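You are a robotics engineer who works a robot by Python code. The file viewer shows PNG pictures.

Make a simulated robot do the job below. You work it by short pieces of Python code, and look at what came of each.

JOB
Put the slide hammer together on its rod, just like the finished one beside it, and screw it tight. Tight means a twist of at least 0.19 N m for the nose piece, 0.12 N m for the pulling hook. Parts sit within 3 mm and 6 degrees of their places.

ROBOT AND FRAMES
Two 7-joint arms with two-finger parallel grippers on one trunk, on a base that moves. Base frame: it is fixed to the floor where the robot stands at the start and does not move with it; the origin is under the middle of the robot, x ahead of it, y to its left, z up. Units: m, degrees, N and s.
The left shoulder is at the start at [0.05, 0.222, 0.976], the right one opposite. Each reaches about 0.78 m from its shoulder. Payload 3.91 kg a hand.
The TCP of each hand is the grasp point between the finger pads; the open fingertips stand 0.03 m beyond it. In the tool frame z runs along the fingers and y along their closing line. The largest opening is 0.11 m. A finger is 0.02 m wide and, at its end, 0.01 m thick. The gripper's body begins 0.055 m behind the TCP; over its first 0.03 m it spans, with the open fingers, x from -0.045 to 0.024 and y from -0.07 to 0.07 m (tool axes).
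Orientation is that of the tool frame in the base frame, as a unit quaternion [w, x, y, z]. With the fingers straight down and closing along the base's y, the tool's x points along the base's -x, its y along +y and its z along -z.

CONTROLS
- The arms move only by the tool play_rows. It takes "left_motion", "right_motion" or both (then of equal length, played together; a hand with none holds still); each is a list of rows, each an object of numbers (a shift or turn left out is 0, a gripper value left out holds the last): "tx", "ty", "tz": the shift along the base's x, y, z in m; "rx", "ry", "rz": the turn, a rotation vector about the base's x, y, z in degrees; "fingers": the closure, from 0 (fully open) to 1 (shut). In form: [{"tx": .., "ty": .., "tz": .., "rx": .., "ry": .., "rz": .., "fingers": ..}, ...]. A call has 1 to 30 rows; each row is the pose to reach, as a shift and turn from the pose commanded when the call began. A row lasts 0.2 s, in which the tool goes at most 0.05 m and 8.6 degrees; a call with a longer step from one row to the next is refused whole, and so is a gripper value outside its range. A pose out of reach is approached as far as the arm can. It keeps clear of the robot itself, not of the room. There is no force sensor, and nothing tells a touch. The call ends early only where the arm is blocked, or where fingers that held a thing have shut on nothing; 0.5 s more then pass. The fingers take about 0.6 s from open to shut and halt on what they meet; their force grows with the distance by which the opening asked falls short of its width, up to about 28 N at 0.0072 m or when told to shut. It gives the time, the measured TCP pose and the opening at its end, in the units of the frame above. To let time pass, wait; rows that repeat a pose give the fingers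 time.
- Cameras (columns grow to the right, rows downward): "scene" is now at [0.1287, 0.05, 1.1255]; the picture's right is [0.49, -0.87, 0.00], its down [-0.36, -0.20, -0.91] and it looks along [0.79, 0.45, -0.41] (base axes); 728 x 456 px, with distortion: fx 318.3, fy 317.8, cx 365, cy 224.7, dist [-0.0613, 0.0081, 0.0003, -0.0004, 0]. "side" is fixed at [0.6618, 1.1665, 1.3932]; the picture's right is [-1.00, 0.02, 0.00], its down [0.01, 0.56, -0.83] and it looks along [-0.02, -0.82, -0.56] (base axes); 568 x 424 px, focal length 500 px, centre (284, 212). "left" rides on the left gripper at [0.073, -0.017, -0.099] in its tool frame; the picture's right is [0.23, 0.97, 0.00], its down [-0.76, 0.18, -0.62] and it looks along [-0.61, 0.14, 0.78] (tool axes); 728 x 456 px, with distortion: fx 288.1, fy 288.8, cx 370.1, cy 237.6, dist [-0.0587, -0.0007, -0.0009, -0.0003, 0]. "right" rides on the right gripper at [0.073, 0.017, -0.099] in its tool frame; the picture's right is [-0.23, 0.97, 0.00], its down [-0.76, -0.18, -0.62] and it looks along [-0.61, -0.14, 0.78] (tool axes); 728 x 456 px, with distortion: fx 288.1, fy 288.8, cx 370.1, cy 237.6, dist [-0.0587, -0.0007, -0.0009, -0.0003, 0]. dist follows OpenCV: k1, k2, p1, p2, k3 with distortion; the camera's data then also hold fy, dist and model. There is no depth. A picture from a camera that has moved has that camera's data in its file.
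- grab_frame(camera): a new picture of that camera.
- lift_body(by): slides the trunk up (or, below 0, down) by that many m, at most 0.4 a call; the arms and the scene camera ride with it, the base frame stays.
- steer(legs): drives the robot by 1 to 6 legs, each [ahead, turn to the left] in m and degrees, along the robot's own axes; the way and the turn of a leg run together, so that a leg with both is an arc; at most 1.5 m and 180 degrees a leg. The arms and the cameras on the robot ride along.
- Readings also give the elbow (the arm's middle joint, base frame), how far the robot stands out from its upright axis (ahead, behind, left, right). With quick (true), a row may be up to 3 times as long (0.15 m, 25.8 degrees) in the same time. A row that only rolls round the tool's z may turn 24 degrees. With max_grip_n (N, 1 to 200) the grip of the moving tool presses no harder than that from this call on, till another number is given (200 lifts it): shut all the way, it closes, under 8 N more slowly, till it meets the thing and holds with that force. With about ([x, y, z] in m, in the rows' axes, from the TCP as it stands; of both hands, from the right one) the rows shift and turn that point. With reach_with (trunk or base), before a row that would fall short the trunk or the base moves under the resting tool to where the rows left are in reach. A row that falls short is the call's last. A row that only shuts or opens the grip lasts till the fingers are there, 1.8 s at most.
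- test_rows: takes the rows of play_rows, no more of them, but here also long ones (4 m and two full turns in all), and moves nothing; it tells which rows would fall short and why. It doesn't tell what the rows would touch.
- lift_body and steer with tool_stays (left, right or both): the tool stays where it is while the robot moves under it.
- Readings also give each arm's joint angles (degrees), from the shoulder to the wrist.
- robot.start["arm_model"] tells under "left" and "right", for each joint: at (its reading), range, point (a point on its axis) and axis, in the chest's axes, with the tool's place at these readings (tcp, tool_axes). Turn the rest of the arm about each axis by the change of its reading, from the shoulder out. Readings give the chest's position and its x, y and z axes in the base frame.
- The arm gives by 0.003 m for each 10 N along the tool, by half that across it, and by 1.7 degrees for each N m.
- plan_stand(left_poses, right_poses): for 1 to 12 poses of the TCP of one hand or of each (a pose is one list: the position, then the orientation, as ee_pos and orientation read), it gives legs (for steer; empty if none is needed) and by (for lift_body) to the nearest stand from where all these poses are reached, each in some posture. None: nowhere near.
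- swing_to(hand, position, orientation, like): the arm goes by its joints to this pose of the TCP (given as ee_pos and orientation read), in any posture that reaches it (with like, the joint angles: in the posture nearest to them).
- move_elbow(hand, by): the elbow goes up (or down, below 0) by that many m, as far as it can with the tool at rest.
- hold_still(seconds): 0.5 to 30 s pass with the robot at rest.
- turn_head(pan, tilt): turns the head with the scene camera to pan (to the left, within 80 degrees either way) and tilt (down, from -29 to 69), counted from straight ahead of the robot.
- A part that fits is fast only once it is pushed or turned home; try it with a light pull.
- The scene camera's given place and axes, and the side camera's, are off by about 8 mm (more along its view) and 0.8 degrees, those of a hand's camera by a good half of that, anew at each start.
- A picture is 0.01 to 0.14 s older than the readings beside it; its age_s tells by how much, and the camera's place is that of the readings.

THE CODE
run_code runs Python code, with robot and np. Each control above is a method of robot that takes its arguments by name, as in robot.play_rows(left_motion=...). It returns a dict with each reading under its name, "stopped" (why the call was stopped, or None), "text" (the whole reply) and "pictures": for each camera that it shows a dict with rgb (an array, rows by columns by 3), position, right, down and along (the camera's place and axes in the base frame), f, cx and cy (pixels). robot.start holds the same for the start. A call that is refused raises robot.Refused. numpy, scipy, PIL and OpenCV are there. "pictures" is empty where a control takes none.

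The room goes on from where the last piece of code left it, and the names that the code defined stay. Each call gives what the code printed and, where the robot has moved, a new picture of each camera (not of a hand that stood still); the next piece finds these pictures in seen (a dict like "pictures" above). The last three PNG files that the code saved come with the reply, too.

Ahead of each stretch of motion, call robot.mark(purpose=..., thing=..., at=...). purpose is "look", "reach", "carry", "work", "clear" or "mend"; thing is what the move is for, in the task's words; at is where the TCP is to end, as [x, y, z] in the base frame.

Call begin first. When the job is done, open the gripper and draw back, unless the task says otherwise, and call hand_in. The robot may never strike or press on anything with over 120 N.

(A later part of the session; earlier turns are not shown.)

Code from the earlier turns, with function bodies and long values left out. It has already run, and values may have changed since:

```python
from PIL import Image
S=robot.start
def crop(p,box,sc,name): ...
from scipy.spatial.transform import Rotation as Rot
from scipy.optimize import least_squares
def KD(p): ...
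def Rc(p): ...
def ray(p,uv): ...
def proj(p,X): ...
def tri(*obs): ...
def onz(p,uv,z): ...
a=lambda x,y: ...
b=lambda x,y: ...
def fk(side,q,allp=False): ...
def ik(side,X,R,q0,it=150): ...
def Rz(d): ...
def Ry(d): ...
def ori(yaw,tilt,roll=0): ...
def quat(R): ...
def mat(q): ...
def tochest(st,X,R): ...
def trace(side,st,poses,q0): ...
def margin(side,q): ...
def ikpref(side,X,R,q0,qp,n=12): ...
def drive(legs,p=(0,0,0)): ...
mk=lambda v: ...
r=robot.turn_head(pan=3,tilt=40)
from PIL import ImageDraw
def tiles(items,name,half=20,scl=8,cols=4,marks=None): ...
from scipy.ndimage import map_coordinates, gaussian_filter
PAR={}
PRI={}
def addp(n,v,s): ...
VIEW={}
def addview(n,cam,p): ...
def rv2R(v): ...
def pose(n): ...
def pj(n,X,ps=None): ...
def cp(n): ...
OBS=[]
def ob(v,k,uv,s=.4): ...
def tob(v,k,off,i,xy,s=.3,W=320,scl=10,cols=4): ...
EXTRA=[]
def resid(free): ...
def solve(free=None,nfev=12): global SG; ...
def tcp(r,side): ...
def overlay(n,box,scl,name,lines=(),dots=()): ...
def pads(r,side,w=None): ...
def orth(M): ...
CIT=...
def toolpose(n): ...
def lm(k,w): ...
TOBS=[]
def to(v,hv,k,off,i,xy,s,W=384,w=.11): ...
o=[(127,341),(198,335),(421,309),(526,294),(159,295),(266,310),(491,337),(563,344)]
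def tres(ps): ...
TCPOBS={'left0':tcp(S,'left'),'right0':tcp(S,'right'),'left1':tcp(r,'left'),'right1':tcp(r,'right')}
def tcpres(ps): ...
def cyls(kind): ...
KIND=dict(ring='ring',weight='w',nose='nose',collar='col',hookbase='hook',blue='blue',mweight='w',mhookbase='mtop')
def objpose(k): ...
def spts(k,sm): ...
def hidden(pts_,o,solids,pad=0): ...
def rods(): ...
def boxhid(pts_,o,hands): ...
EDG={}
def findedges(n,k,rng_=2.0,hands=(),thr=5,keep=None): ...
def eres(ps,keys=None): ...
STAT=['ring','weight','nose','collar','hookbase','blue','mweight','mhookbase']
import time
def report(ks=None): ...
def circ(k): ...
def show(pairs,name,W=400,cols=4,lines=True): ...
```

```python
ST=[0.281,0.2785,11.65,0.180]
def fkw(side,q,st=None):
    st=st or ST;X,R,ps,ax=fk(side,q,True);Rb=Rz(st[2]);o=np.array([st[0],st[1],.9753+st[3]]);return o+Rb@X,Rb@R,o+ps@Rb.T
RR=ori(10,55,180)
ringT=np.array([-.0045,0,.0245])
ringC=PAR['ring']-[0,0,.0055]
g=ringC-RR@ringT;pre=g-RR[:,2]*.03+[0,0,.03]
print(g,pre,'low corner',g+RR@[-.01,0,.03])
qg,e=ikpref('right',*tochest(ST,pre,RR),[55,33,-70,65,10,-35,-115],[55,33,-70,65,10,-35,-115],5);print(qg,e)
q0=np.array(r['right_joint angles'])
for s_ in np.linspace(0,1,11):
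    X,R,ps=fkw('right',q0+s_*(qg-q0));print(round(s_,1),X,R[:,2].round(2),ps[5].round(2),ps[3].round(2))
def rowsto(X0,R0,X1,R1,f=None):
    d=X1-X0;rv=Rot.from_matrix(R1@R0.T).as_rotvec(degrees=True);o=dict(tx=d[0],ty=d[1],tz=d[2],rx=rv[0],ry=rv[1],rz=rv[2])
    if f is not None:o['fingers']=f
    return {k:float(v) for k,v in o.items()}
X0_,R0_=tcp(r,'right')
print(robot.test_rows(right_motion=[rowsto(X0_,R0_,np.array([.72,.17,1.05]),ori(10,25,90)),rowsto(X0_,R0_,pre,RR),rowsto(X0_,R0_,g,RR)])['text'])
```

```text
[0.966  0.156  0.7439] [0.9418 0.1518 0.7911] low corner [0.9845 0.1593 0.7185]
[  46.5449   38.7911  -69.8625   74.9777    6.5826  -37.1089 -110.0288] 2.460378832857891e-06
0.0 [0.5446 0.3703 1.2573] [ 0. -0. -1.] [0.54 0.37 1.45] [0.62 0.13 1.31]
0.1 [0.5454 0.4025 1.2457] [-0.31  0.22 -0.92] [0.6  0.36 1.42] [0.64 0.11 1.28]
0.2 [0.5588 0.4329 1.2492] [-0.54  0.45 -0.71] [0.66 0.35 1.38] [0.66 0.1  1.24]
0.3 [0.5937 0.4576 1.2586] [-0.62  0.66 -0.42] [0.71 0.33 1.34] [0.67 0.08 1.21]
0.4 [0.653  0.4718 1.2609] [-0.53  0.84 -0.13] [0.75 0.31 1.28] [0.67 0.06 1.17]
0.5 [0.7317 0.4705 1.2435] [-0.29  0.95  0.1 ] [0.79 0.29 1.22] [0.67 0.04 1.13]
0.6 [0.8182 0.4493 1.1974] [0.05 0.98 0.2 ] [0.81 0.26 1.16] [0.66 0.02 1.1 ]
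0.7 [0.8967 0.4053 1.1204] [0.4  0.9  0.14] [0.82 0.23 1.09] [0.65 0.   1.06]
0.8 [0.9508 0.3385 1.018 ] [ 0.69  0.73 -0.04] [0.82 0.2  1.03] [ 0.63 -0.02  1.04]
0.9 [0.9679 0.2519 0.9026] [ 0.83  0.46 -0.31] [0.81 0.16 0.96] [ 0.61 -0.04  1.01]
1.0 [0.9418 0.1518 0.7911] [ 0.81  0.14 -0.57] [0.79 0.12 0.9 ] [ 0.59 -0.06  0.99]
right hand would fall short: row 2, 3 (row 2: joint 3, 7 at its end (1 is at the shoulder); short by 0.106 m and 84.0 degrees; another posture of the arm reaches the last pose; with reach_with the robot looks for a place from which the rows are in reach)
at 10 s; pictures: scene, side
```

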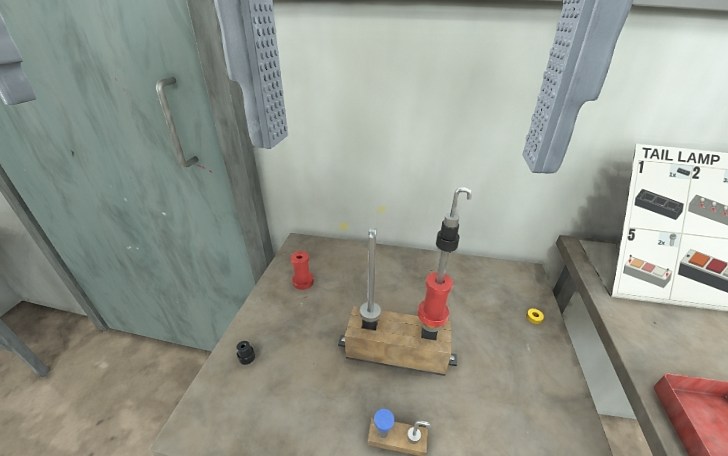

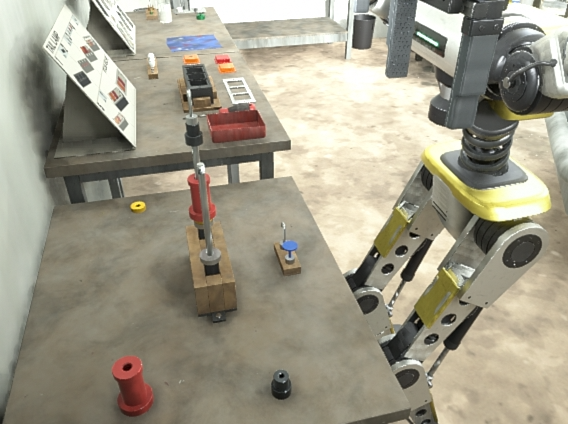

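```python
HP=np.array([[x,y,z] for x,z in((.024,-.055),(-.045,-.055),(.03,-.11),(-.045,-.11),(0,.03)) for y in(-.07,.07)]+[[.09,.02,-.11],[.09,-.02,-.11]])
def clear(X,R,ps=None):
    Q=HP@R.T+X;m=9
    for c,top in((PAR['mweight'],1.095),(PAR['collar'],1.012)):
        f=lambda Q:np.sqrt(((Q[:,:2]-c[:2])**2).sum(1)+np.maximum(Q[:,2]-top,0)**2).min()
        m=min(m,f(Q)-.025)
        if ps is not None:m=min(m,f(np.linspace(ps[3],ps[5],5))-.025-.055)
    return m
def swinginfo(side,q0,q1):
    T=[fkw(side,q0+s_*(q1-q0)) for s_ in np.linspace(0,1,15)];Xs=np.array([t[0] for t in T]);d=Xs[-1]-Xs[0];d/=np.linalg.norm(d)
    return np.linalg.norm(np.diff(Xs,axis=0),axis=1).sum(),min(clear(*t) for t in T),np.linalg.norm(np.cross(Xs-Xs[0],d),axis=1).max()
res=[]
for x in(.72,.8,.88):
  for y in(.08,.16,.24):
    for z in(.95,1.05,1.15):
      for yaw in (10,25):
        Xm=np.array([x,y,z]);qm,e=ikpref('right',*tochest(ST,Xm,ori(yaw,55,180)),[70,45,-65,100,30,-50,-115],[70,45,-65,100,30,-50,-115],2)
        if e>1e-3:continue
        L,c,dv=swinginfo('right',q0,qm);res.append((round(L+np.linalg.norm(pre-Xm),3),round(c,3),round(dv,3),(x,y,z,yaw),qm.round(0)))
for x in sorted([x for x in res if x[1]>.075],key=lambda x:x[0])[:12]:print(*x)
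```

```text
0.99 0.112 0.175 (0.8, 0.08, 1.05, 25) [  69.   85.  -67.  129.   56.  -47. -137.]
1.02 0.103 0.178 (0.8, 0.08, 1.05, 10) [  67.   79.  -65.  133.   41.  -65. -117.]
1.033 0.078 0.2 (0.88, 0.16, 1.05, 25) [  74.   61.  -70.  111.   50.  -55. -136.]
1.061 0.133 0.211 (0.88, 0.08, 1.05, 25) [  73.   73.  -69.  110.   61.  -46. -148.]
1.073 0.116 0.21 (0.88, 0.08, 1.05, 10) [  71.   69.  -67.  114.   44.  -60. -126.]
1.145 0.132 0.19 (0.72, 0.16, 1.15, 25) [  86.   70.  -56.  142.   66.  -80. -122.]
1.146 0.109 0.214 (0.8, 0.16, 1.15, 25) [  85.   65.  -61.  126.   63.  -73. -132.]
1.152 0.185 0.215 (0.72, 0.08, 1.15, 25) [  82.   93.  -54.  140.   78.  -63. -139.]
1.161 0.08 0.167 (0.72, 0.24, 1.15, 25) [  88.   48.  -61.  137.   56.  -92. -112.]
1.17 0.175 0.229 (0.8, 0.08, 1.15, 25) [  82.   81.  -59.  125.   73.  -63. -146.]
1.18 0.11 0.217 (0.8, 0.16, 1.15, 10) [  85.   57.  -61.  127.   52.  -89. -117.]
1.183 0.129 0.239 (0.88, 0.16, 1.15, 25) [  86.   58.  -65.  107.   62.  -66. -143.]
at 10 s; pictures: none, as the robot has not moved
```

```python
def simrows(side,q,X1,R1,n=8):
    X,R=tochest(ST,X1,R1);x0,r0=fk(side,q);rv=Rot.from_matrix(R@r0.T).as_rotvec();em=0
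    for s_ in np.linspace(0,1,n+1)[1:]:
        q,e=ik(side,x0+s_*(X-x0),Rot.from_rotvec(s_*rv).as_matrix()@r0,q,30);em=max(em,e)
    return q,em
res=[]
for x in(.74,.82,.88):
  for y in(.14,.2):
    for z in(1.0,1.08):
      for tl,rl in ((20,0),(45,0),(45,-30)):
        Xm=np.array([x,y,z]);Rm=ori(25,tl,rl);qm,e=simrows('right',q0,Xm,Rm)
        if e>2e-3:continue
        rv=Rot.from_matrix(Rm@R0_.T).as_rotvec();c0=min(clear(X0_+s_*(Xm-X0_),rv2R(s_*rv)@R0_) for s_ in np.linspace(0,1,10))
        L,c,dv=swinginfo('right',qm,qg);res.append((round(L+np.linalg.norm(X0_-Xm),3),round(min(c,c0),3),round(dv,3),(x,y,z,tl,rl),qm.round(0)))
for x in sorted([x for x in res if x[1]>.06],key=lambda x:x[0])[:12]:print(*x)
```

```text
at 10 s; pictures: none, as the robot has not moved
```

```python
from scipy.optimize import minimize
def cost(qm):
    L,c,dv=swinginfo('right',q0,qm);X,R,ps=fkw('right',qm)
    return L+np.linalg.norm(X-pre)+.12*Rot.from_matrix(R@RR.T).magnitude()+10*max(0,.095-c)+10*max(0,dv-.18)
s=minimize(cost,[69,80,-67,125,50,-47,-135],method='Powell',bounds=[(40,110),(20,85),(-100,-40),(60,128),(-20,70),(-80,-25),(-145,-80)],options=dict(maxfev=700,xtol=1))
qm=s.x;Xm,Rm,ps=fkw('right',qm);print(qm.round(0),Xm,Rm[:,2],swinginfo('right',q0,qm),np.linalg.norm(Xm-pre),np.degrees(Rot.from_matrix(Rm@RR.T).magnitude()))
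for s_ in np.linspace(0,1,9):
    X,R,ps=fkw('right',q0+s_*(qm-q0));print(round(s_,2),X,R[:,2].round(2),ps[5].round(2),ps[3].round(2))
print(simrows('right',qm,pre,RR))
```

```text
[ 63.  81. -67. 128.  10. -27. -95.] [0.8237 0.1332 1.0976] [ 0.8392  0.5258 -0.1385] (np.float64(0.48385130896581297), np.float64(0.09610931260370206), np.float64(0.0981607943039395)) 0.3289723358616876 33.77416886687353
0.0 [0.5446 0.3703 1.2573] [ 0. -0. -1.] [0.54 0.37 1.45] [0.62 0.13 1.31]
0.12 [0.5449 0.3775 1.2469] [-0.31  0.26 -0.91] [0.6  0.33 1.42] [0.65 0.08 1.28]
0.25 [0.5528 0.3812 1.2533] [-0.52  0.51 -0.68] [0.65 0.28 1.38] [0.66 0.03 1.24]
0.38 [0.5785 0.378  1.2679] [-0.57  0.74 -0.37] [0.69 0.24 1.34] [ 0.66 -0.02  1.2 ]
0.5 [0.6252 0.3638 1.2776] [-0.43  0.9  -0.06] [0.71 0.19 1.29] [ 0.64 -0.06  1.17]
0.62 [0.6879 0.3343 1.2696] [-0.14  0.98  0.15] [0.71 0.15 1.24] [ 0.62 -0.11  1.14]
0.75 [0.7534 0.2863 1.2353] [0.24 0.95 0.21] [0.71 0.11 1.19] [ 0.58 -0.14  1.13]
0.88 [0.8044 0.2185 1.1749] [0.6  0.79 0.1 ] [0.69 0.07 1.16] [ 0.54 -0.18  1.12]
1.0 [0.8237 0.1332 1.0976] [ 0.84  0.53 -0.14] [0.66 0.03 1.12] [ 0.5  -0.2   1.13]
(array([  53.3527,   40.1436,  -81.4543,   74.989 ,    6.2565,  -36.4862, -100.7271]), 4.028512865112863e-05)
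at 10 s; pictures: none, as the robot has not moved
```

```python
from scipy.spatial.transform import Slerp
from scipy.ndimage import gaussian_filter1d
CMD={'left':tcp(r,'left'),'right':tcp(r,'right')};FING={'left':0.,'right':0.}
fo=lambda w:1-w/.11
def mkrows(side,wps,v=.04,w=7.5,f=None,blend=.02,nmin=2):
    X0,R0=CMD[side];Xs=np.array([X0]+[np.array(p[0],float) for p in wps]);Rs=Rot.from_matrix([R0]+[p[1] for p in wps])
    seg=np.maximum(np.maximum(np.linalg.norm(np.diff(Xs,axis=0),axis=1)/v,np.degrees((Rs[1:]*Rs[:-1].inv()).magnitude())/w),1e-4);T=np.r_[0,np.cumsum(seg)]
    n=max(nmin,int(np.ceil(T[-1])))
    while True:
        k=np.arange(n)+.5;pr=np.minimum(1,np.minimum(k,n-k)/1.8+.08)
        if pr.sum()>=T[-1]:break
        n+=1
    ts=np.clip(np.cumsum(pr)/pr.sum()*T[-1],0,T[-1]);tt=np.linspace(0,T[-1],400);D=np.stack([np.interp(tt,T,Xs[:,i]) for i in range(3)],1)
    if len(wps)>1 and blend:
        E=np.vstack([2*D[0]-D[:0:-1],D,2*D[-1]-D[-2::-1]]);D=gaussian_filter1d(E,blend/v/T[-1]*400,axis=0)[399:799]
    Xr=np.stack([np.interp(ts,tt,D[:,i]) for i in range(3)],1);Rr=Slerp(T,Rs)(ts).as_matrix();Xr[-1]=Xs[-1]
    return [rowsto(X0,R0,x,rr_,f) for x,rr_ in zip(Xr,Rr)],Xr,Rr
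def brief(r,side):
    X,R=tcp(r,side);print(side,'t',r['clock'],'stop',r['stopped'],'pos',X,'err mm',((X-CMD[side][0])*1000).round(1),'deg',Rot.from_matrix(R@CMD[side][1].T).as_rotvec(degrees=True).round(2),'open',r[side+'_opening'],'q',r[side+'_joint angles'],'chest z',r['chest position'][2])
    ex=[l for l in r['text'].split('\n') if l.split(':')[0] not in S and not l.startswith('at ')]
    if ex:print(ex)
def go(side,wps,v=.04,w=7.5,f=None,blend=.02,nmin=2,**kw):
    global r
    rows,Xr,Rr=mkrows(side,wps,v,w,f,blend,nmin)
    r=robot.play_rows(**{side+'_motion':rows},**kw);CMD[side]=(Xr[-1].copy(),Rr[-1].copy());brief(r,side);return r
def test(side,wps,**kw):
    rows,Xr,Rr=mkrows(side,wps,**kw);t=robot.test_rows(**{side+'_motion':rows})['text'];print(len(rows),t,'clear',round(min(clear(x,y) for x,y in zip(Xr,Rr)),3));return 'fall short' not in t or 'no row' in t
def grip(side,f,**kw):
    global r
    r=robot.play_rows(**{side+'_motion':[{'fingers':float(f)}]},**kw);brief(r,side);return r
def snap(n,cam):
    g_=robot.grab_frame(camera=cam);addview(n,cam,g_['pictures'][cam]);rr=g_ if 'left_ee_pos' in g_ else r;VIEW[n]['r']=rr
    if cam in CIT:VIEW[n]['w']=rr[cam+'_opening'];TCPOBS[n]=tcp(rr,cam)
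    VIEW[n]['hands']=[(*tcp(rr,s_),rr[s_+'_opening']) for s_ in CIT if s_!=cam]
    return g_
robot.mark(purpose="reach",thing="yellow ring",at=[float(x) for x in g])
r=robot.swing_to(hand='right',position=[float(x) for x in Xm],orientation=quat(Rm),like=[float(x) for x in qm]);CMD['right']=(Xm,orth(Rm));brief(r,'right')
gg=snap('right2','right');print(gg.keys())
if r['stopped'] is None and test('right',[(pre,RR)]):
    go('right',[(pre,RR)],f=fo(.06))
Image.fromarray(VIEW['right2']['p']['rgb']).save('a.png')
```

```text
right t 14.5 stop None pos [0.8243 0.1341 1.0981] err mm [0.6 0.9 0.5] deg [ 0.27 -0.15  0.08] open 0.11 q [63.6, 80.5, -68.8, 128.0, 8.3, -27.0, -94.0] chest z 1.1558
dict_keys(['stopped', 'text', 'taken', 'pictures'])
10 every row is in reach clear 0.129
right t 16.9 stop None pos [0.9401 0.1523 0.7912] err mm [-1.7  0.5  0.1] deg [ 0.06 -0.13 -0.14] open 0.0602 q [53.0, 40.1, -81.3, 75.3, 5.5, -36.9, -100.0] chest z 1.1558
["right joints allow a turn about the tool's z of: [290.0, -130.0]"]
at 17 s; pictures: scene, right, side, a.png
```

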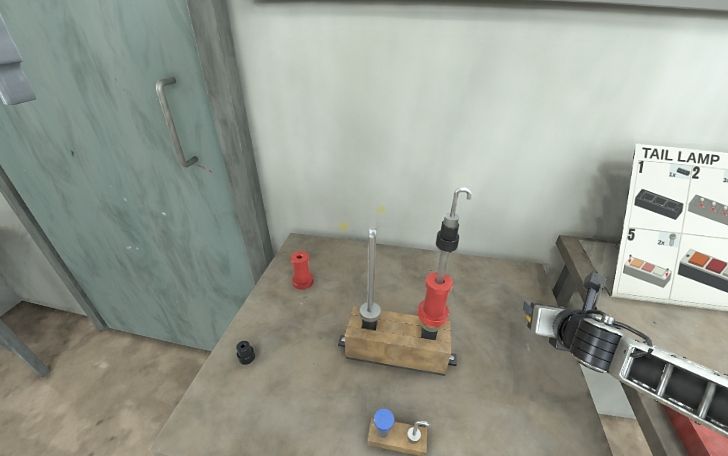

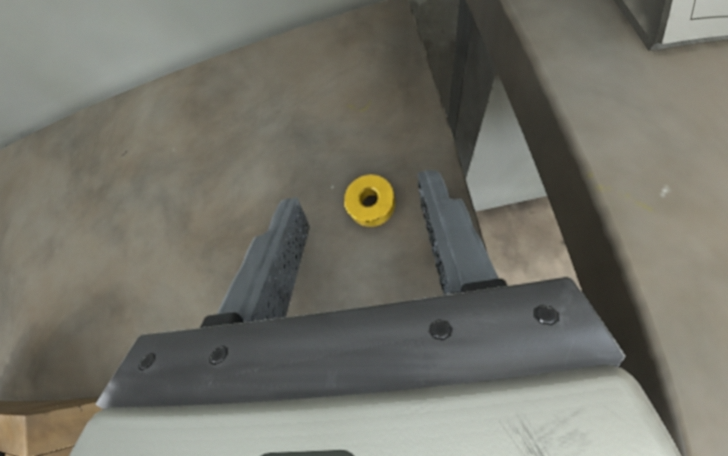

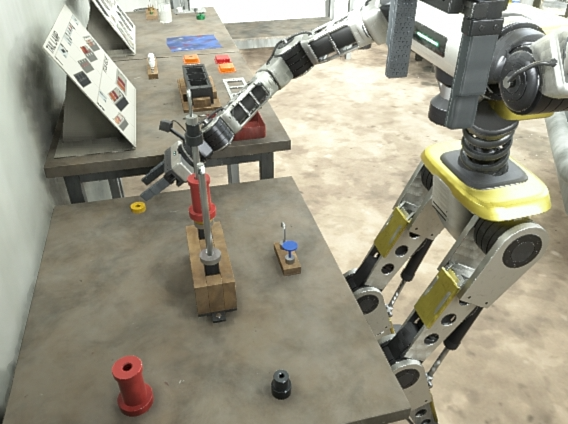

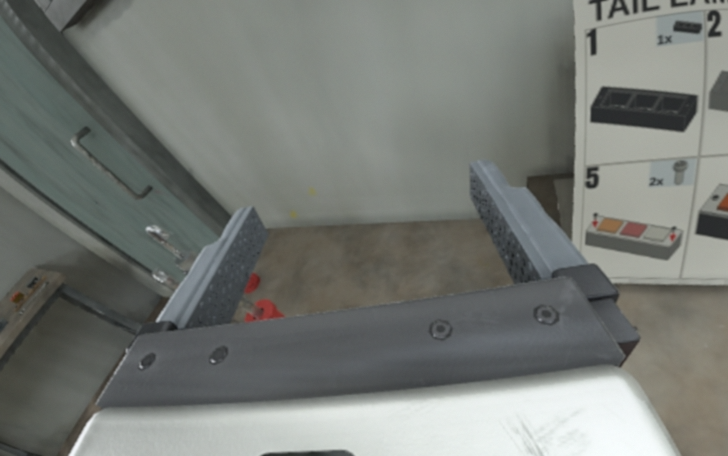

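```python
def useseen(n,cam):
    addview(n,cam,seen[cam]);VIEW[n]['r']=r
    if cam in CIT:VIEW[n]['w']=r[cam+'_opening'];TCPOBS[n]=tcp(r,cam);VIEW[n]['cmd']=CMD[cam]
    VIEW[n]['hands']=[(*tcp(r,s_),r[s_+'_opening']) for s_ in CIT if s_!=cam]
useseen('right3','right');useseen('side3','side')
for n in ('right2','right3'):print(toolpose(n)[0],TCPOBS[n][0],Rot.from_matrix(toolpose(n)[1]@TCPOBS[n][1].T).as_rotvec(degrees=True))
print(pj('right3',PAR['ring']))
show([('right3','ring')],'a.png',W=800)
overlay('side3',(120,150,200,225),10,'b.png',pads(r,'right')+circ('ring'))
overlay('right3',(260,150,480,260),6,'c.png',pads(r,'right'))
```

```text
[0.8254 0.1326 1.0986] [0.8243 0.1341 1.0981] [-0.0721  0.0262 -0.0153]
[0.9417 0.1521 0.7907] [0.9401 0.1523 0.7912] [ 0.0952  0.0259 -0.0826]
[[370.7832 201.72  ]]
at 17 s; pictures: a.png, b.png, c.png
```

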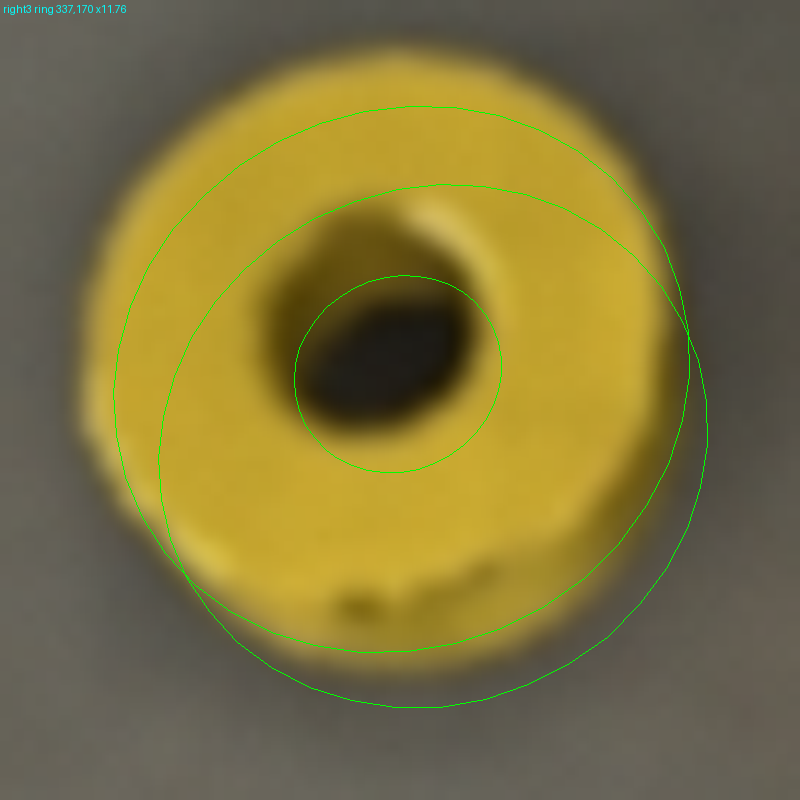

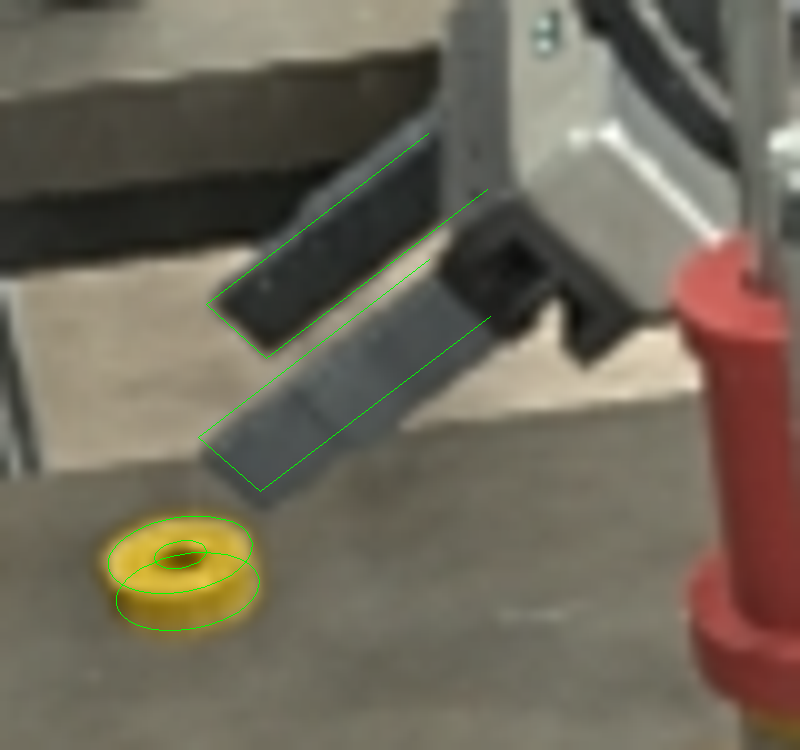

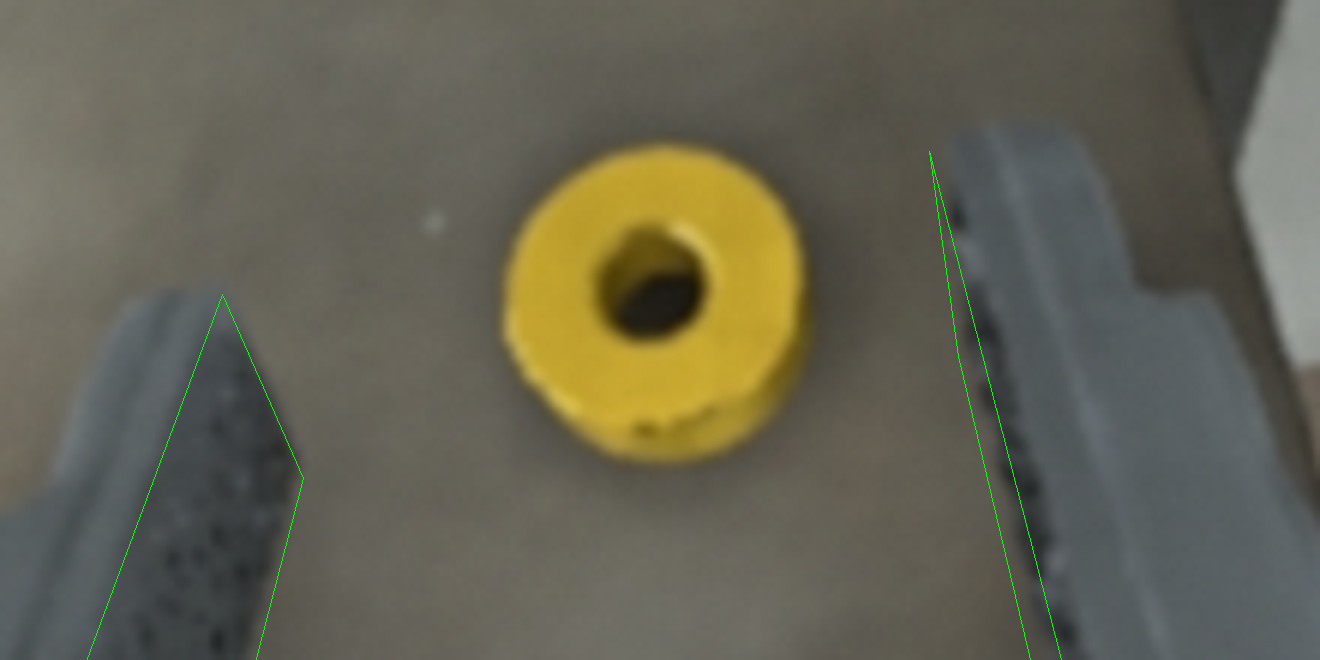

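```python
def tcpres(ps):return np.concatenate([(toolpose(n)[0]-X)/.0009 for n,(X,R) in TCPOBS.items()])
EXTRA[:]=[tres,tcpres,eres]
ob('right3','ring',(337+372/11.76,170+320/11.76),.5)
TOBS.append(('side3','right3',('p',1,1),np.array([120+20.8,150+30.3]),.6,.06));TOBS.append(('side3','right3',('p',-1,1),np.array([120+26.6,150+35.9]),.6,.06))
print(solve(nfev=30))
for _ in range(2):
    findedges('right3','ring',2.5);print(solve(nfev=30))
report(list(PAR))
show([('right3','ring')],'a.png',W=800)
X,R=toolpose('right3');print('ring from tool (world axes)',PAR['ring']-X)
overlay('right2',(130,210,310,330),6,'b.png',circ('mhookbase')+circ('mweight')+circ('weight'),[[PAR['rodtop']]])
```

```text
(np.float64(210.5077229317139), 1592)
(np.float64(226.259767983749), 1672)
(np.float64(230.27398442750504), 1674)
cam_scene [ -3.   -0.    9.2  14.   -1.5 -10.1] [0.5 1.  0.8 1.5 1.3 1.4]
cam_side [ 0.9 -3.4  2.  -1.   1.7  5.6] [1.  1.2 1.1 1.1 1.2 1.3]
cam_left [-3.1 -3.8 -2.1  1.   3.8  2.3] [0.2 0.7 0.8 1.7 1.2 1. ]
cam_right [ 5.1 -4.1 -2.3 -8.1  4.4 -7.7] [0.2 0.7 0.8 1.6 1.1 0.9]
v_scene0 [-0.1  0.2  0.2  0.1  0.3 -0.1] [0.4 0.4 0.4 1.1 1.  1.1]
v_right0 [ 0.1  0.6 -0.5 -1.4  0.5 -0.7] [0.4 0.4 0.5 1.3 1.  1.1]
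v_left0 [ 0.4  0.1  0.2 -1.4  1.2  0.2] [0.4 0.4 0.4 1.3 1.2 1.3]
v_scene1 [ 0.1 -0.2 -0.2  0.1 -0.3 -0.1] [0.4 0.4 0.4 1.1 1.  1.1]
v_left1 [ 0.3 -0.2  0.1  2.4  0.7  0.2] [0.4 0.4 0.4 1.4 1.1 1. ]
v_right1 [ 0.1 -0.2  0.   0.   0.   0.9] [0.4 0.4 0.4 1.1 1.  1.1]
rodtop [ 774.8  469.3 1012.7] [0.6 0.5 0.9]
ring [984.  160.  733.8] [0.8 0.5 1.1]
nose [653.7 677.5 759.5] [0.7 0.6 1. ]
blue [629.4 386.3 781.7] [0.6 0.4 1. ]
collar [774.5 470.  831.9] [0.6 0.4 0.9]
hookbase [639.6 339.7 752.3] [0.7 0.4 1.1]
mweight [797.9 362.7 925. ] [0.6 0.4 0.9]
weight [876.2 689.4 803.7] [0.8 0.6 1. ]
mhookbase [ 797.7  362.5 1047.4] [0.5 0.4 0.8]
pad [ 9.8  0.8 28.6] [0.1 0.2 0.9]
bolt [ 22.8  25.5  46.5 -64.7] [0.4 0.2 0.4 1. ]
dring [16.9 10.8  6.4] [0.1 0.4 0.1]
dw [25.5 12.7 17.3 20.6  8.7 81.   6.1] [0.1 0.4 0.1 0.1 0.6 0.3 0.3]
dnose [15.2 16.7 11.8 37.   3.4] [0.1 0.5 0.2 0.3 0.2]
dcol [19.   9.9  5.5] [0.1 0.4 3. ]
dhook [ 9.8 12.4] [0.1 0.3]
dblue [15.1  0.2] [0.1 0.5]
v_right2 [-0.3  0.2  0.2 -0.2 -0.3 -0. ] [0.5 0.5 0.5 1.4 1.4 1.4]
v_right3 [ 0.1  0.4 -0.1 -0.6  0.2 -0. ] [0.4 0.5 0.4 1.4 1.4 1.4]
ring from tool (world axes) [ 0.0429  0.008  -0.0568]
at 17 s; pictures: a.png, b.png
```

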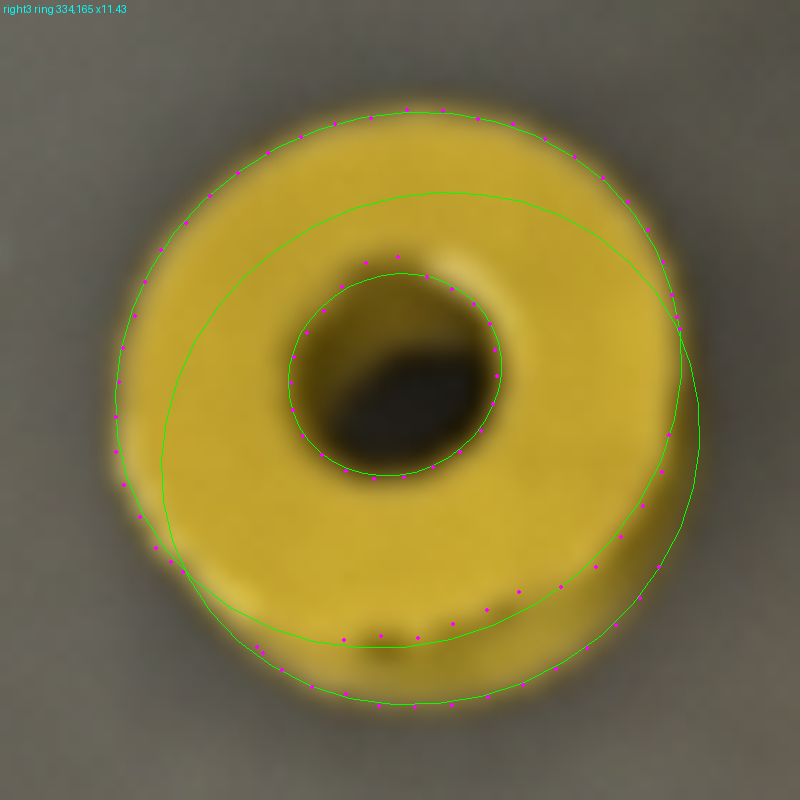

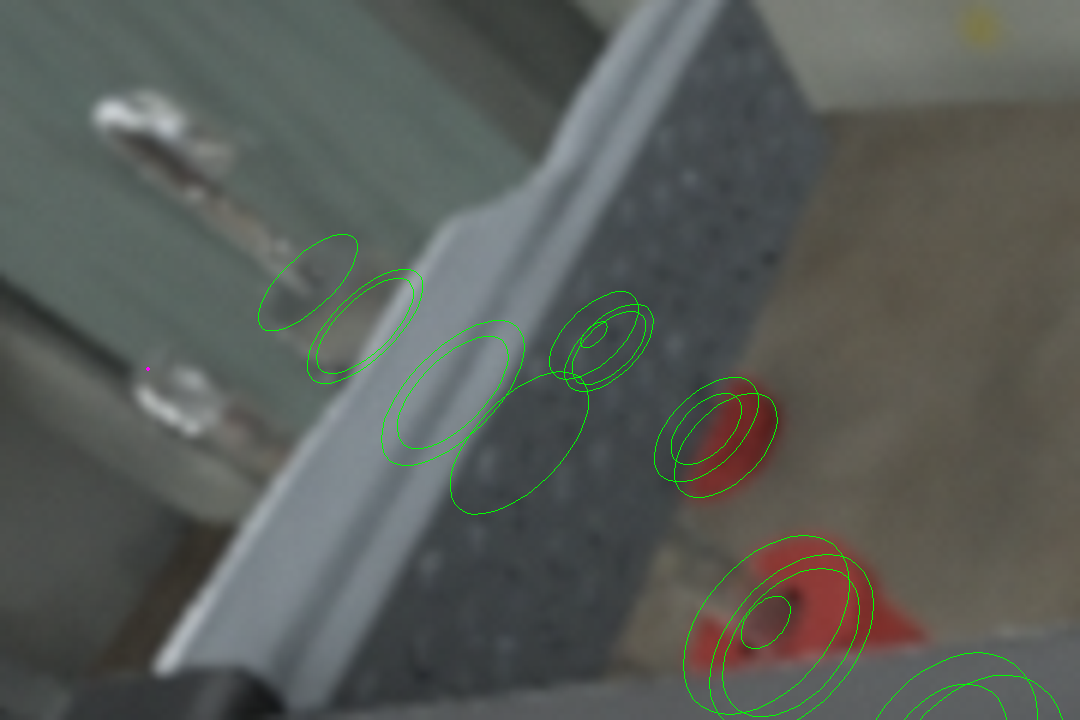

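```python
fw=Rz(10)[:,0]
g=np.r_[PAR['ring'][:2]+.0015*fw[:2],.7245]-RR@[-.01,0,.029]+[.0005,0,0]
robot.mark(purpose="reach",thing="yellow ring",at=[float(x) for x in g])
go('right',[(g,RR)],v=.02)
grip('right',1,max_grip_n=20)
```

```text
right t 18.5 stop None pos [0.9672 0.1583 0.7501] err mm [-1.1  1.2  0.8] deg [ 0.16 -0.12 -0.09] open 0.0602 q [51.8, 31.0, -81.0, 57.4, 2.3, -27.7, -98.7] chest z 1.1558
["right joints allow a turn about the tool's z of: [300.0, -130.0]"]
right t 20.4 stop None pos [0.9671 0.1583 0.7499] err mm [-1.2  1.2  0.6] deg [ 0.16 -0.12 -0.09] open 0.0003 q [51.8, 30.9, -81.0, 57.4, 2.3, -27.7, -98.6] chest z 1.1558
["right joints allow a turn about the tool's z of: [300.0, -130.0]"]
at 20 s; pictures: scene, right, side
```

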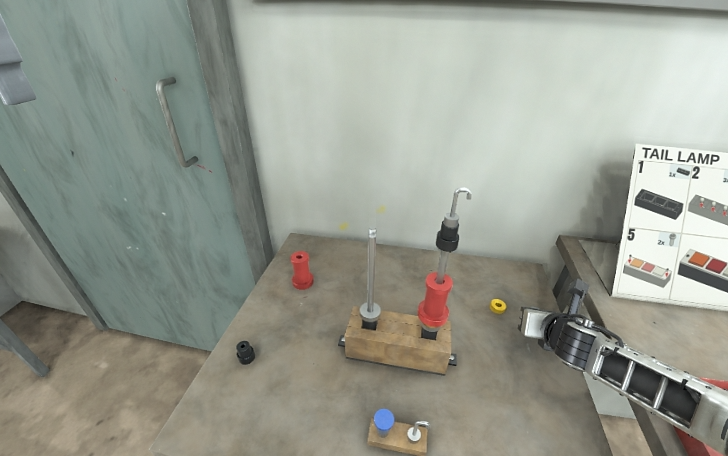

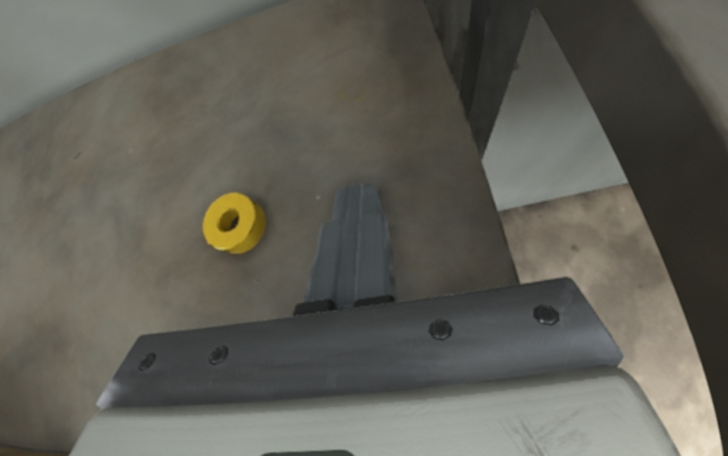

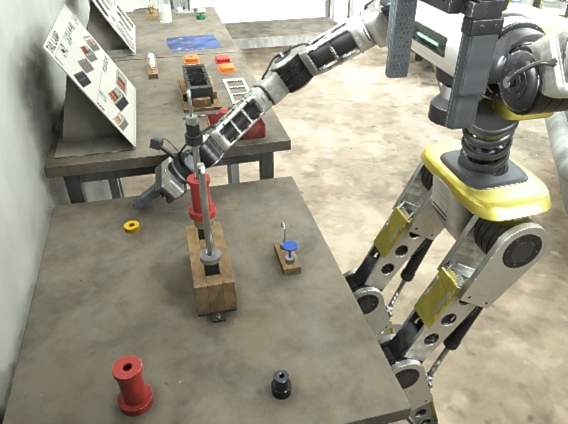

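```python
useseen('right4','right');useseen('side4','side');useseen('scene4','scene')
addp('ring2',onz(cp('right4'),(229,221),PAR['ring'][2]),.05);KIND['ring2']='ring'
ob('right4','ring2',(229,221),1.5)
for it_ in range(3):
    for n in('right4','side4','scene4'):findedges(n,'ring2',2.5 if it_==0 else 1.5)
    for k in STAT[1:]:findedges('scene4',k,1.5)
    print(solve(nfev=20))
report(['ring','ring2','dring','cam_right','pad','v_right4','v_scene4','collar','rodtop'])
X,R=toolpose('right4');print(X,X+R@[-.01,0,.029])
show([('right3','ring'),('right4','ring2'),('scene4','ring2'),('side4','ring2')],'a.png',lines=False)
show([('right3','ring'),('right4','ring2'),('scene4','ring2'),('side4','ring2')],'c.png')
overlay('side4',(115,170,185,240),12,'b.png',pads(r,'right')+circ('ring'))
```

```text
(np.float64(351.0090601323586), 2158)
(np.float64(291.76427900532855), 2162)
(np.float64(288.93032171762843), 2162)
ring [984.2 159.7 733.8] [0.8 0.5 1. ]
ring2 [982.5 238.5 732.8] [0.8 0.5 0.9]
dring [16.9 11.1  6.4] [0.1 0.2 0.1]
cam_right [ 5.2 -3.9 -2.5 -7.9  4.1 -7.7] [0.2 0.7 0.8 1.5 1.1 0.9]
pad [ 9.8  0.8 28.4] [0.1 0.2 0.9]
v_right4 [-0.4  0.5 -0.3 -0.5 -0.7 -0.1] [0.4 0.4 0.4 1.4 1.4 1.4]
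v_scene4 [-0.1 -0.1 -0.1 -0.1  0.3  0.1] [0.4 0.4 0.4 1.  0.9 0.9]
collar [774.7 469.9 831.7] [0.6 0.4 0.9]
rodtop [ 774.9  469.2 1012.6] [0.6 0.5 0.9]
[0.968  0.1582 0.7496] [0.9858 0.1614 0.7248]
at 20 s; pictures: a.png, c.png, b.png
```

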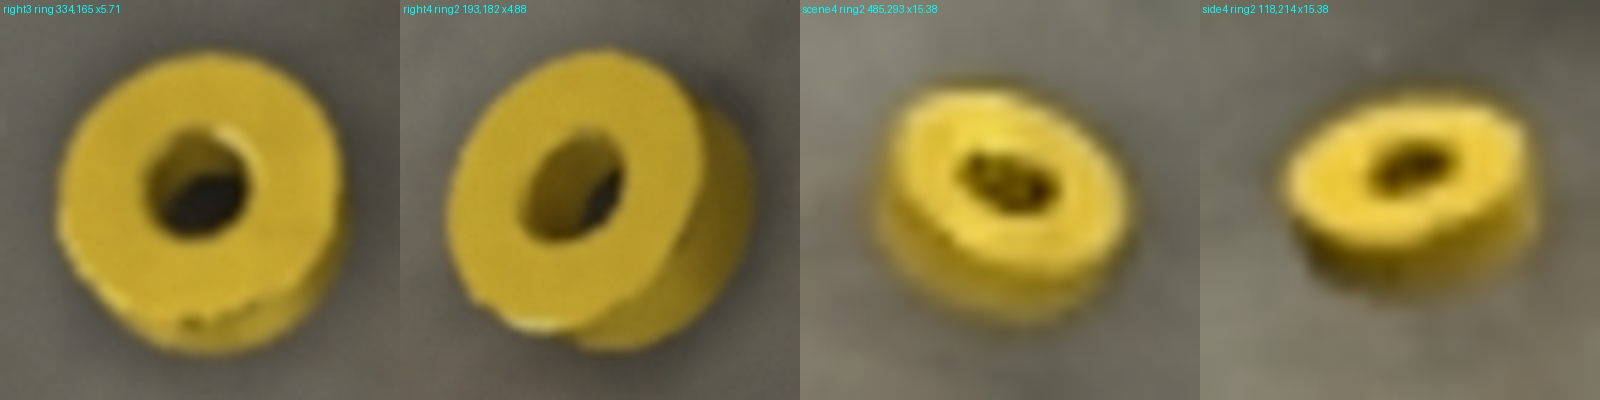

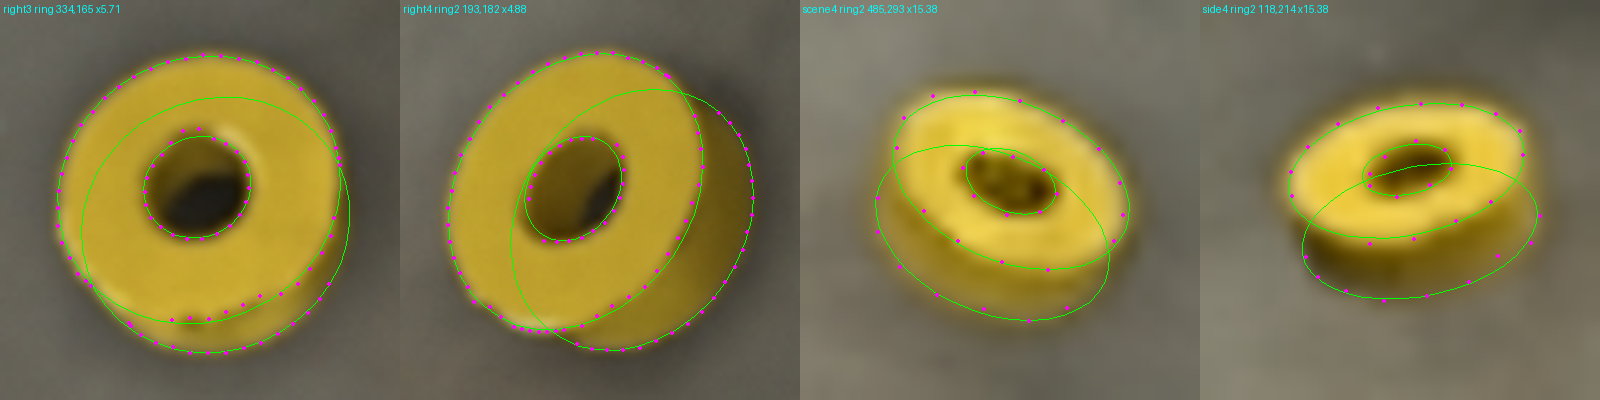

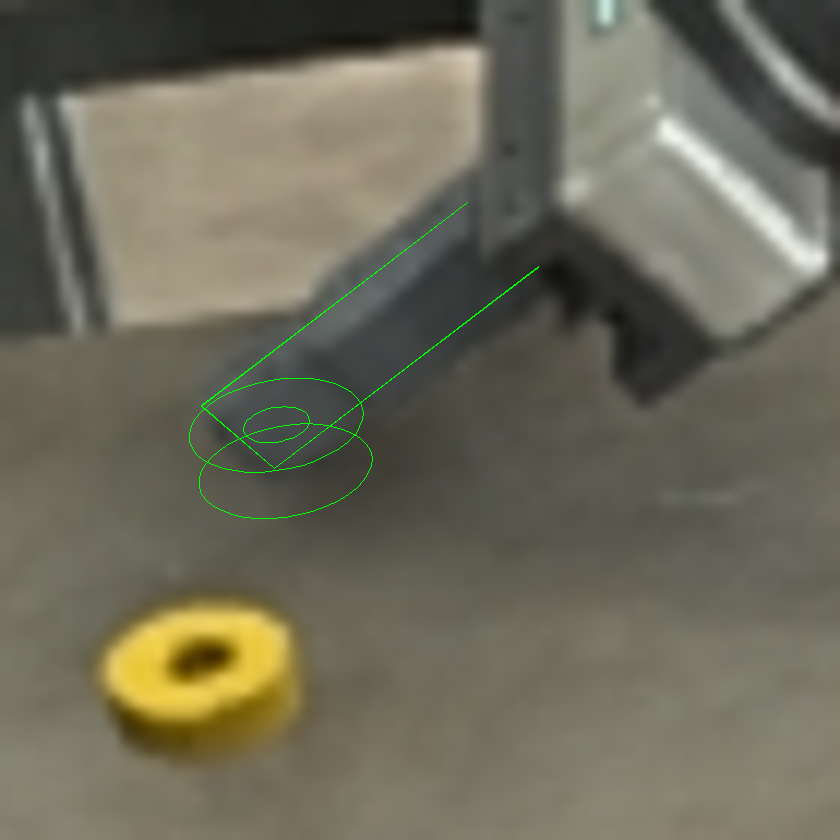

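```python
RR=ori(18,55,180);fw=Rz(18)[:,0]
g=np.r_[PAR['ring2'][:2]+.0015*fw[:2],.7228]-RR@[-.01,0,.029]+[.0003,-.0006,0]
c0=CMD['right'][0]
wps=[(c0+[-.003,.012,.026],CMD['right'][1]),(g+[-.003,-.002,.028],RR),(g,RR)]
robot.mark(purpose="mend",thing="yellow ring",at=[float(x) for x in g])
if test('right',wps,v=.02,blend=.006): go('right',wps,v=.02,blend=.006,f=fo(.06))
```

```text
8 every row is in reach clear 0.081
right t 22.4 stop None pos [0.9666 0.2348 0.7469] err mm [-0.5  2.  -0.7] deg [0.01 0.   0.17] open 0.0597 q [54.6, 22.3, -84.3, 50.6, 6.0, -23.2, -104.3] chest z 1.1558
["right joints allow a turn about the tool's z of: [270.0, -130.0]"]
at 22 s; pictures: scene, right, side
```

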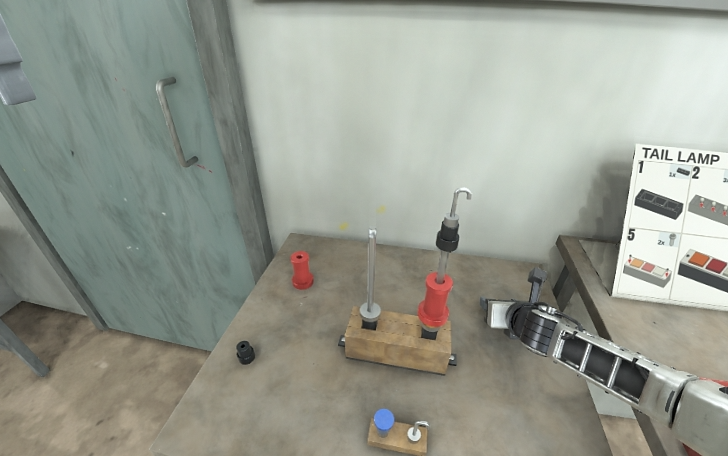

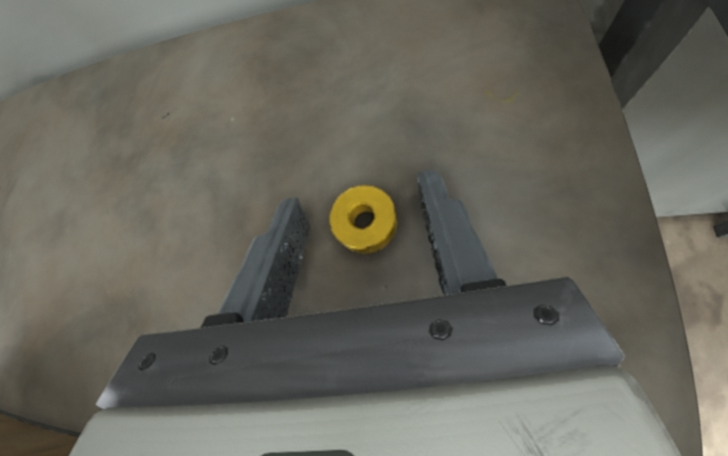

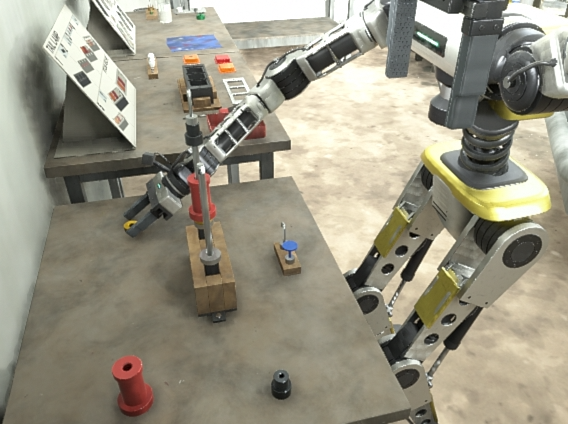

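```python
useseen('right5','right');useseen('side5','side')
def fitobj(k,views,rngs=(3,2,1.5),keep=None,prior=None):
    for rg_ in rngs:
        for n in views:findedges(n,k,rg_,keep=keep)
        ps={n:pose(n) for n in views};keys=[(n,k) for n in views]
        def f(x):
            PAR[k]=x/1000;return np.r_[eres(ps,keys),(PAR[k]-PRI[k][0])/PRI[k][1]]
        s=least_squares(f,PAR[k]*1000,loss='soft_l1');f(s.x)
    SG[k]=np.sqrt(np.diag(np.linalg.inv(s.jac.T@s.jac)));print(k,(PAR[k]*1000).round(1),SG[k].round(1),'n',len(s.fun),'cost',round(s.cost,1))
addp('ring5',PAR['ring2'],.02);KIND['ring5']='ring';fitobj('ring5',['right5'])
X,R=toolpose('right5');print(X,'corner',X+R@[-.01,0,.029],'ring top in tool',R.T@(PAR['ring5']-X),'bottom',R.T@(PAR['ring5']-[0,0,.011]-X))
show([('right5','ring5')],'a.png',W=600)
overlay('side5',(110,190,180,250),12,'b.png',pads(r,'right')+circ('ring2'))
```

```text
ring5 [982.6 239.4 732.9] [0.1 0.1 0.4] n 98 cost 16.8
[0.968  0.2347 0.7489] corner [0.985  0.2404 0.7241] ring top in tool [-0.0043  0.0002  0.0217] bottom [-0.0133  0.0002  0.0281]
at 22 s; pictures: a.png, b.png
```

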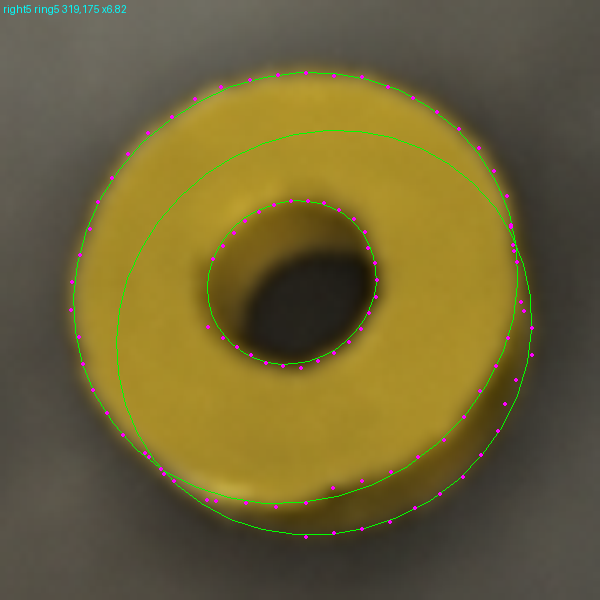

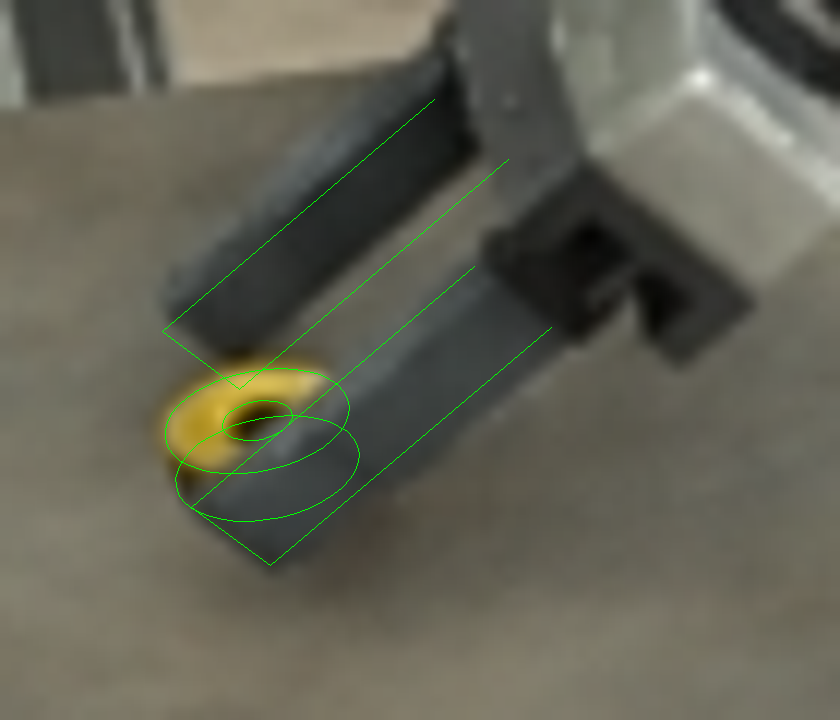

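```python
robot.mark(purpose="reach",thing="yellow ring",at=[float(x) for x in g])
grip('right',1,max_grip_n=7.5)
```

```text
right t 24.6 stop None pos [0.9666 0.2343 0.7467] err mm [-0.5  1.5 -0.9] deg [0.01 0.   0.17] open 0.0328 q [54.5, 22.4, -84.3, 50.6, 5.9, -23.0, -104.3] chest z 1.1558
["right joints allow a turn about the tool's z of: [270.0, -130.0]"]
at 25 s; pictures: scene, right, side
```

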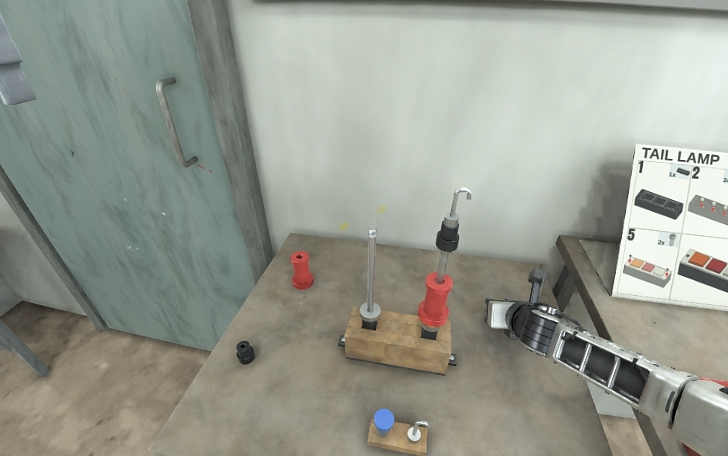

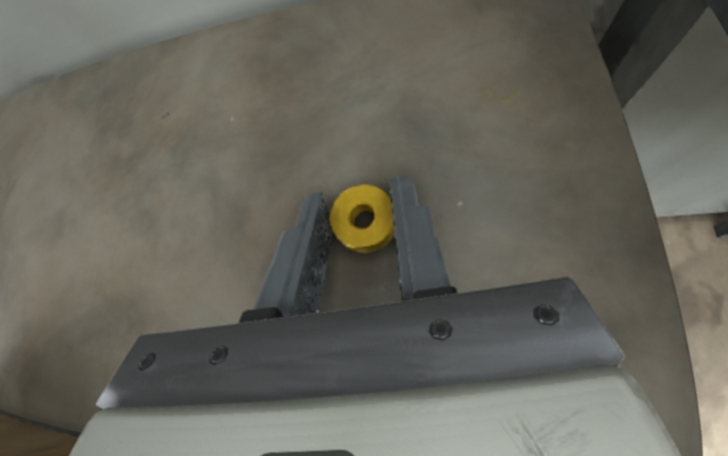

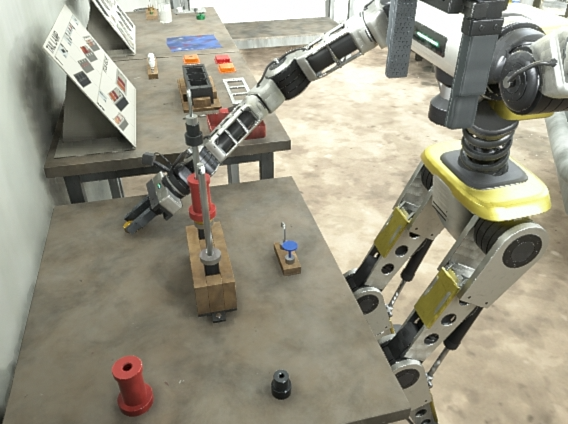

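```python
useseen('right6','right');addp('ring6',PAR['ring5'],.02);KIND['ring6']='ring';fitobj('ring6',['right6'])
X,R=toolpose('right6');ringT=R.T@(PAR['ring6']-X);print(ringT)
top=PAR['rodtop']+[0,0,.011+.012]-RR@ringT
near=top-.03*fw+[0,0,.004]
wps=[(g+[-.015,0,.06],RR),(np.array([.76,.225,.93]),ori(22,55,180)),(np.array([.685,.30,1.02]),ori(26,55,180)),(np.array([.685,.42,1.052]),ori(22,55,180)),(near,RR)]
print(top)
rows,Xr,Rr=mkrows('right',wps,v=.04);print([round(clear(x,y),3) for x,y in zip(Xr,Rr)])
test('right',wps);test('right',wps+[(top,RR),(top-[0,0,.195],RR)])
```

```text
ring6 [982.5 238.2 731.1] [0.2 0.2 0.5] n 80 cost 15.2
[-0.0043  0.0002  0.0221]
[0.76   0.4646 1.0518]
[np.float64(0.08), np.float64(0.077), np.float64(0.071), np.float64(0.064), np.float64(0.054), np.float64(0.042), np.float64(0.037), np.float64(0.045), np.float64(0.051), np.float64(0.063), np.float64(0.082), np.float64(0.091), np.float64(0.064), np.float64(0.043), np.float64(0.03), np.float64(0.016), np.float64(0.015)]
17 every row is in reach clear 0.015
23 every row is in reach clear 0.014
at 25 s; pictures: scene, side
```

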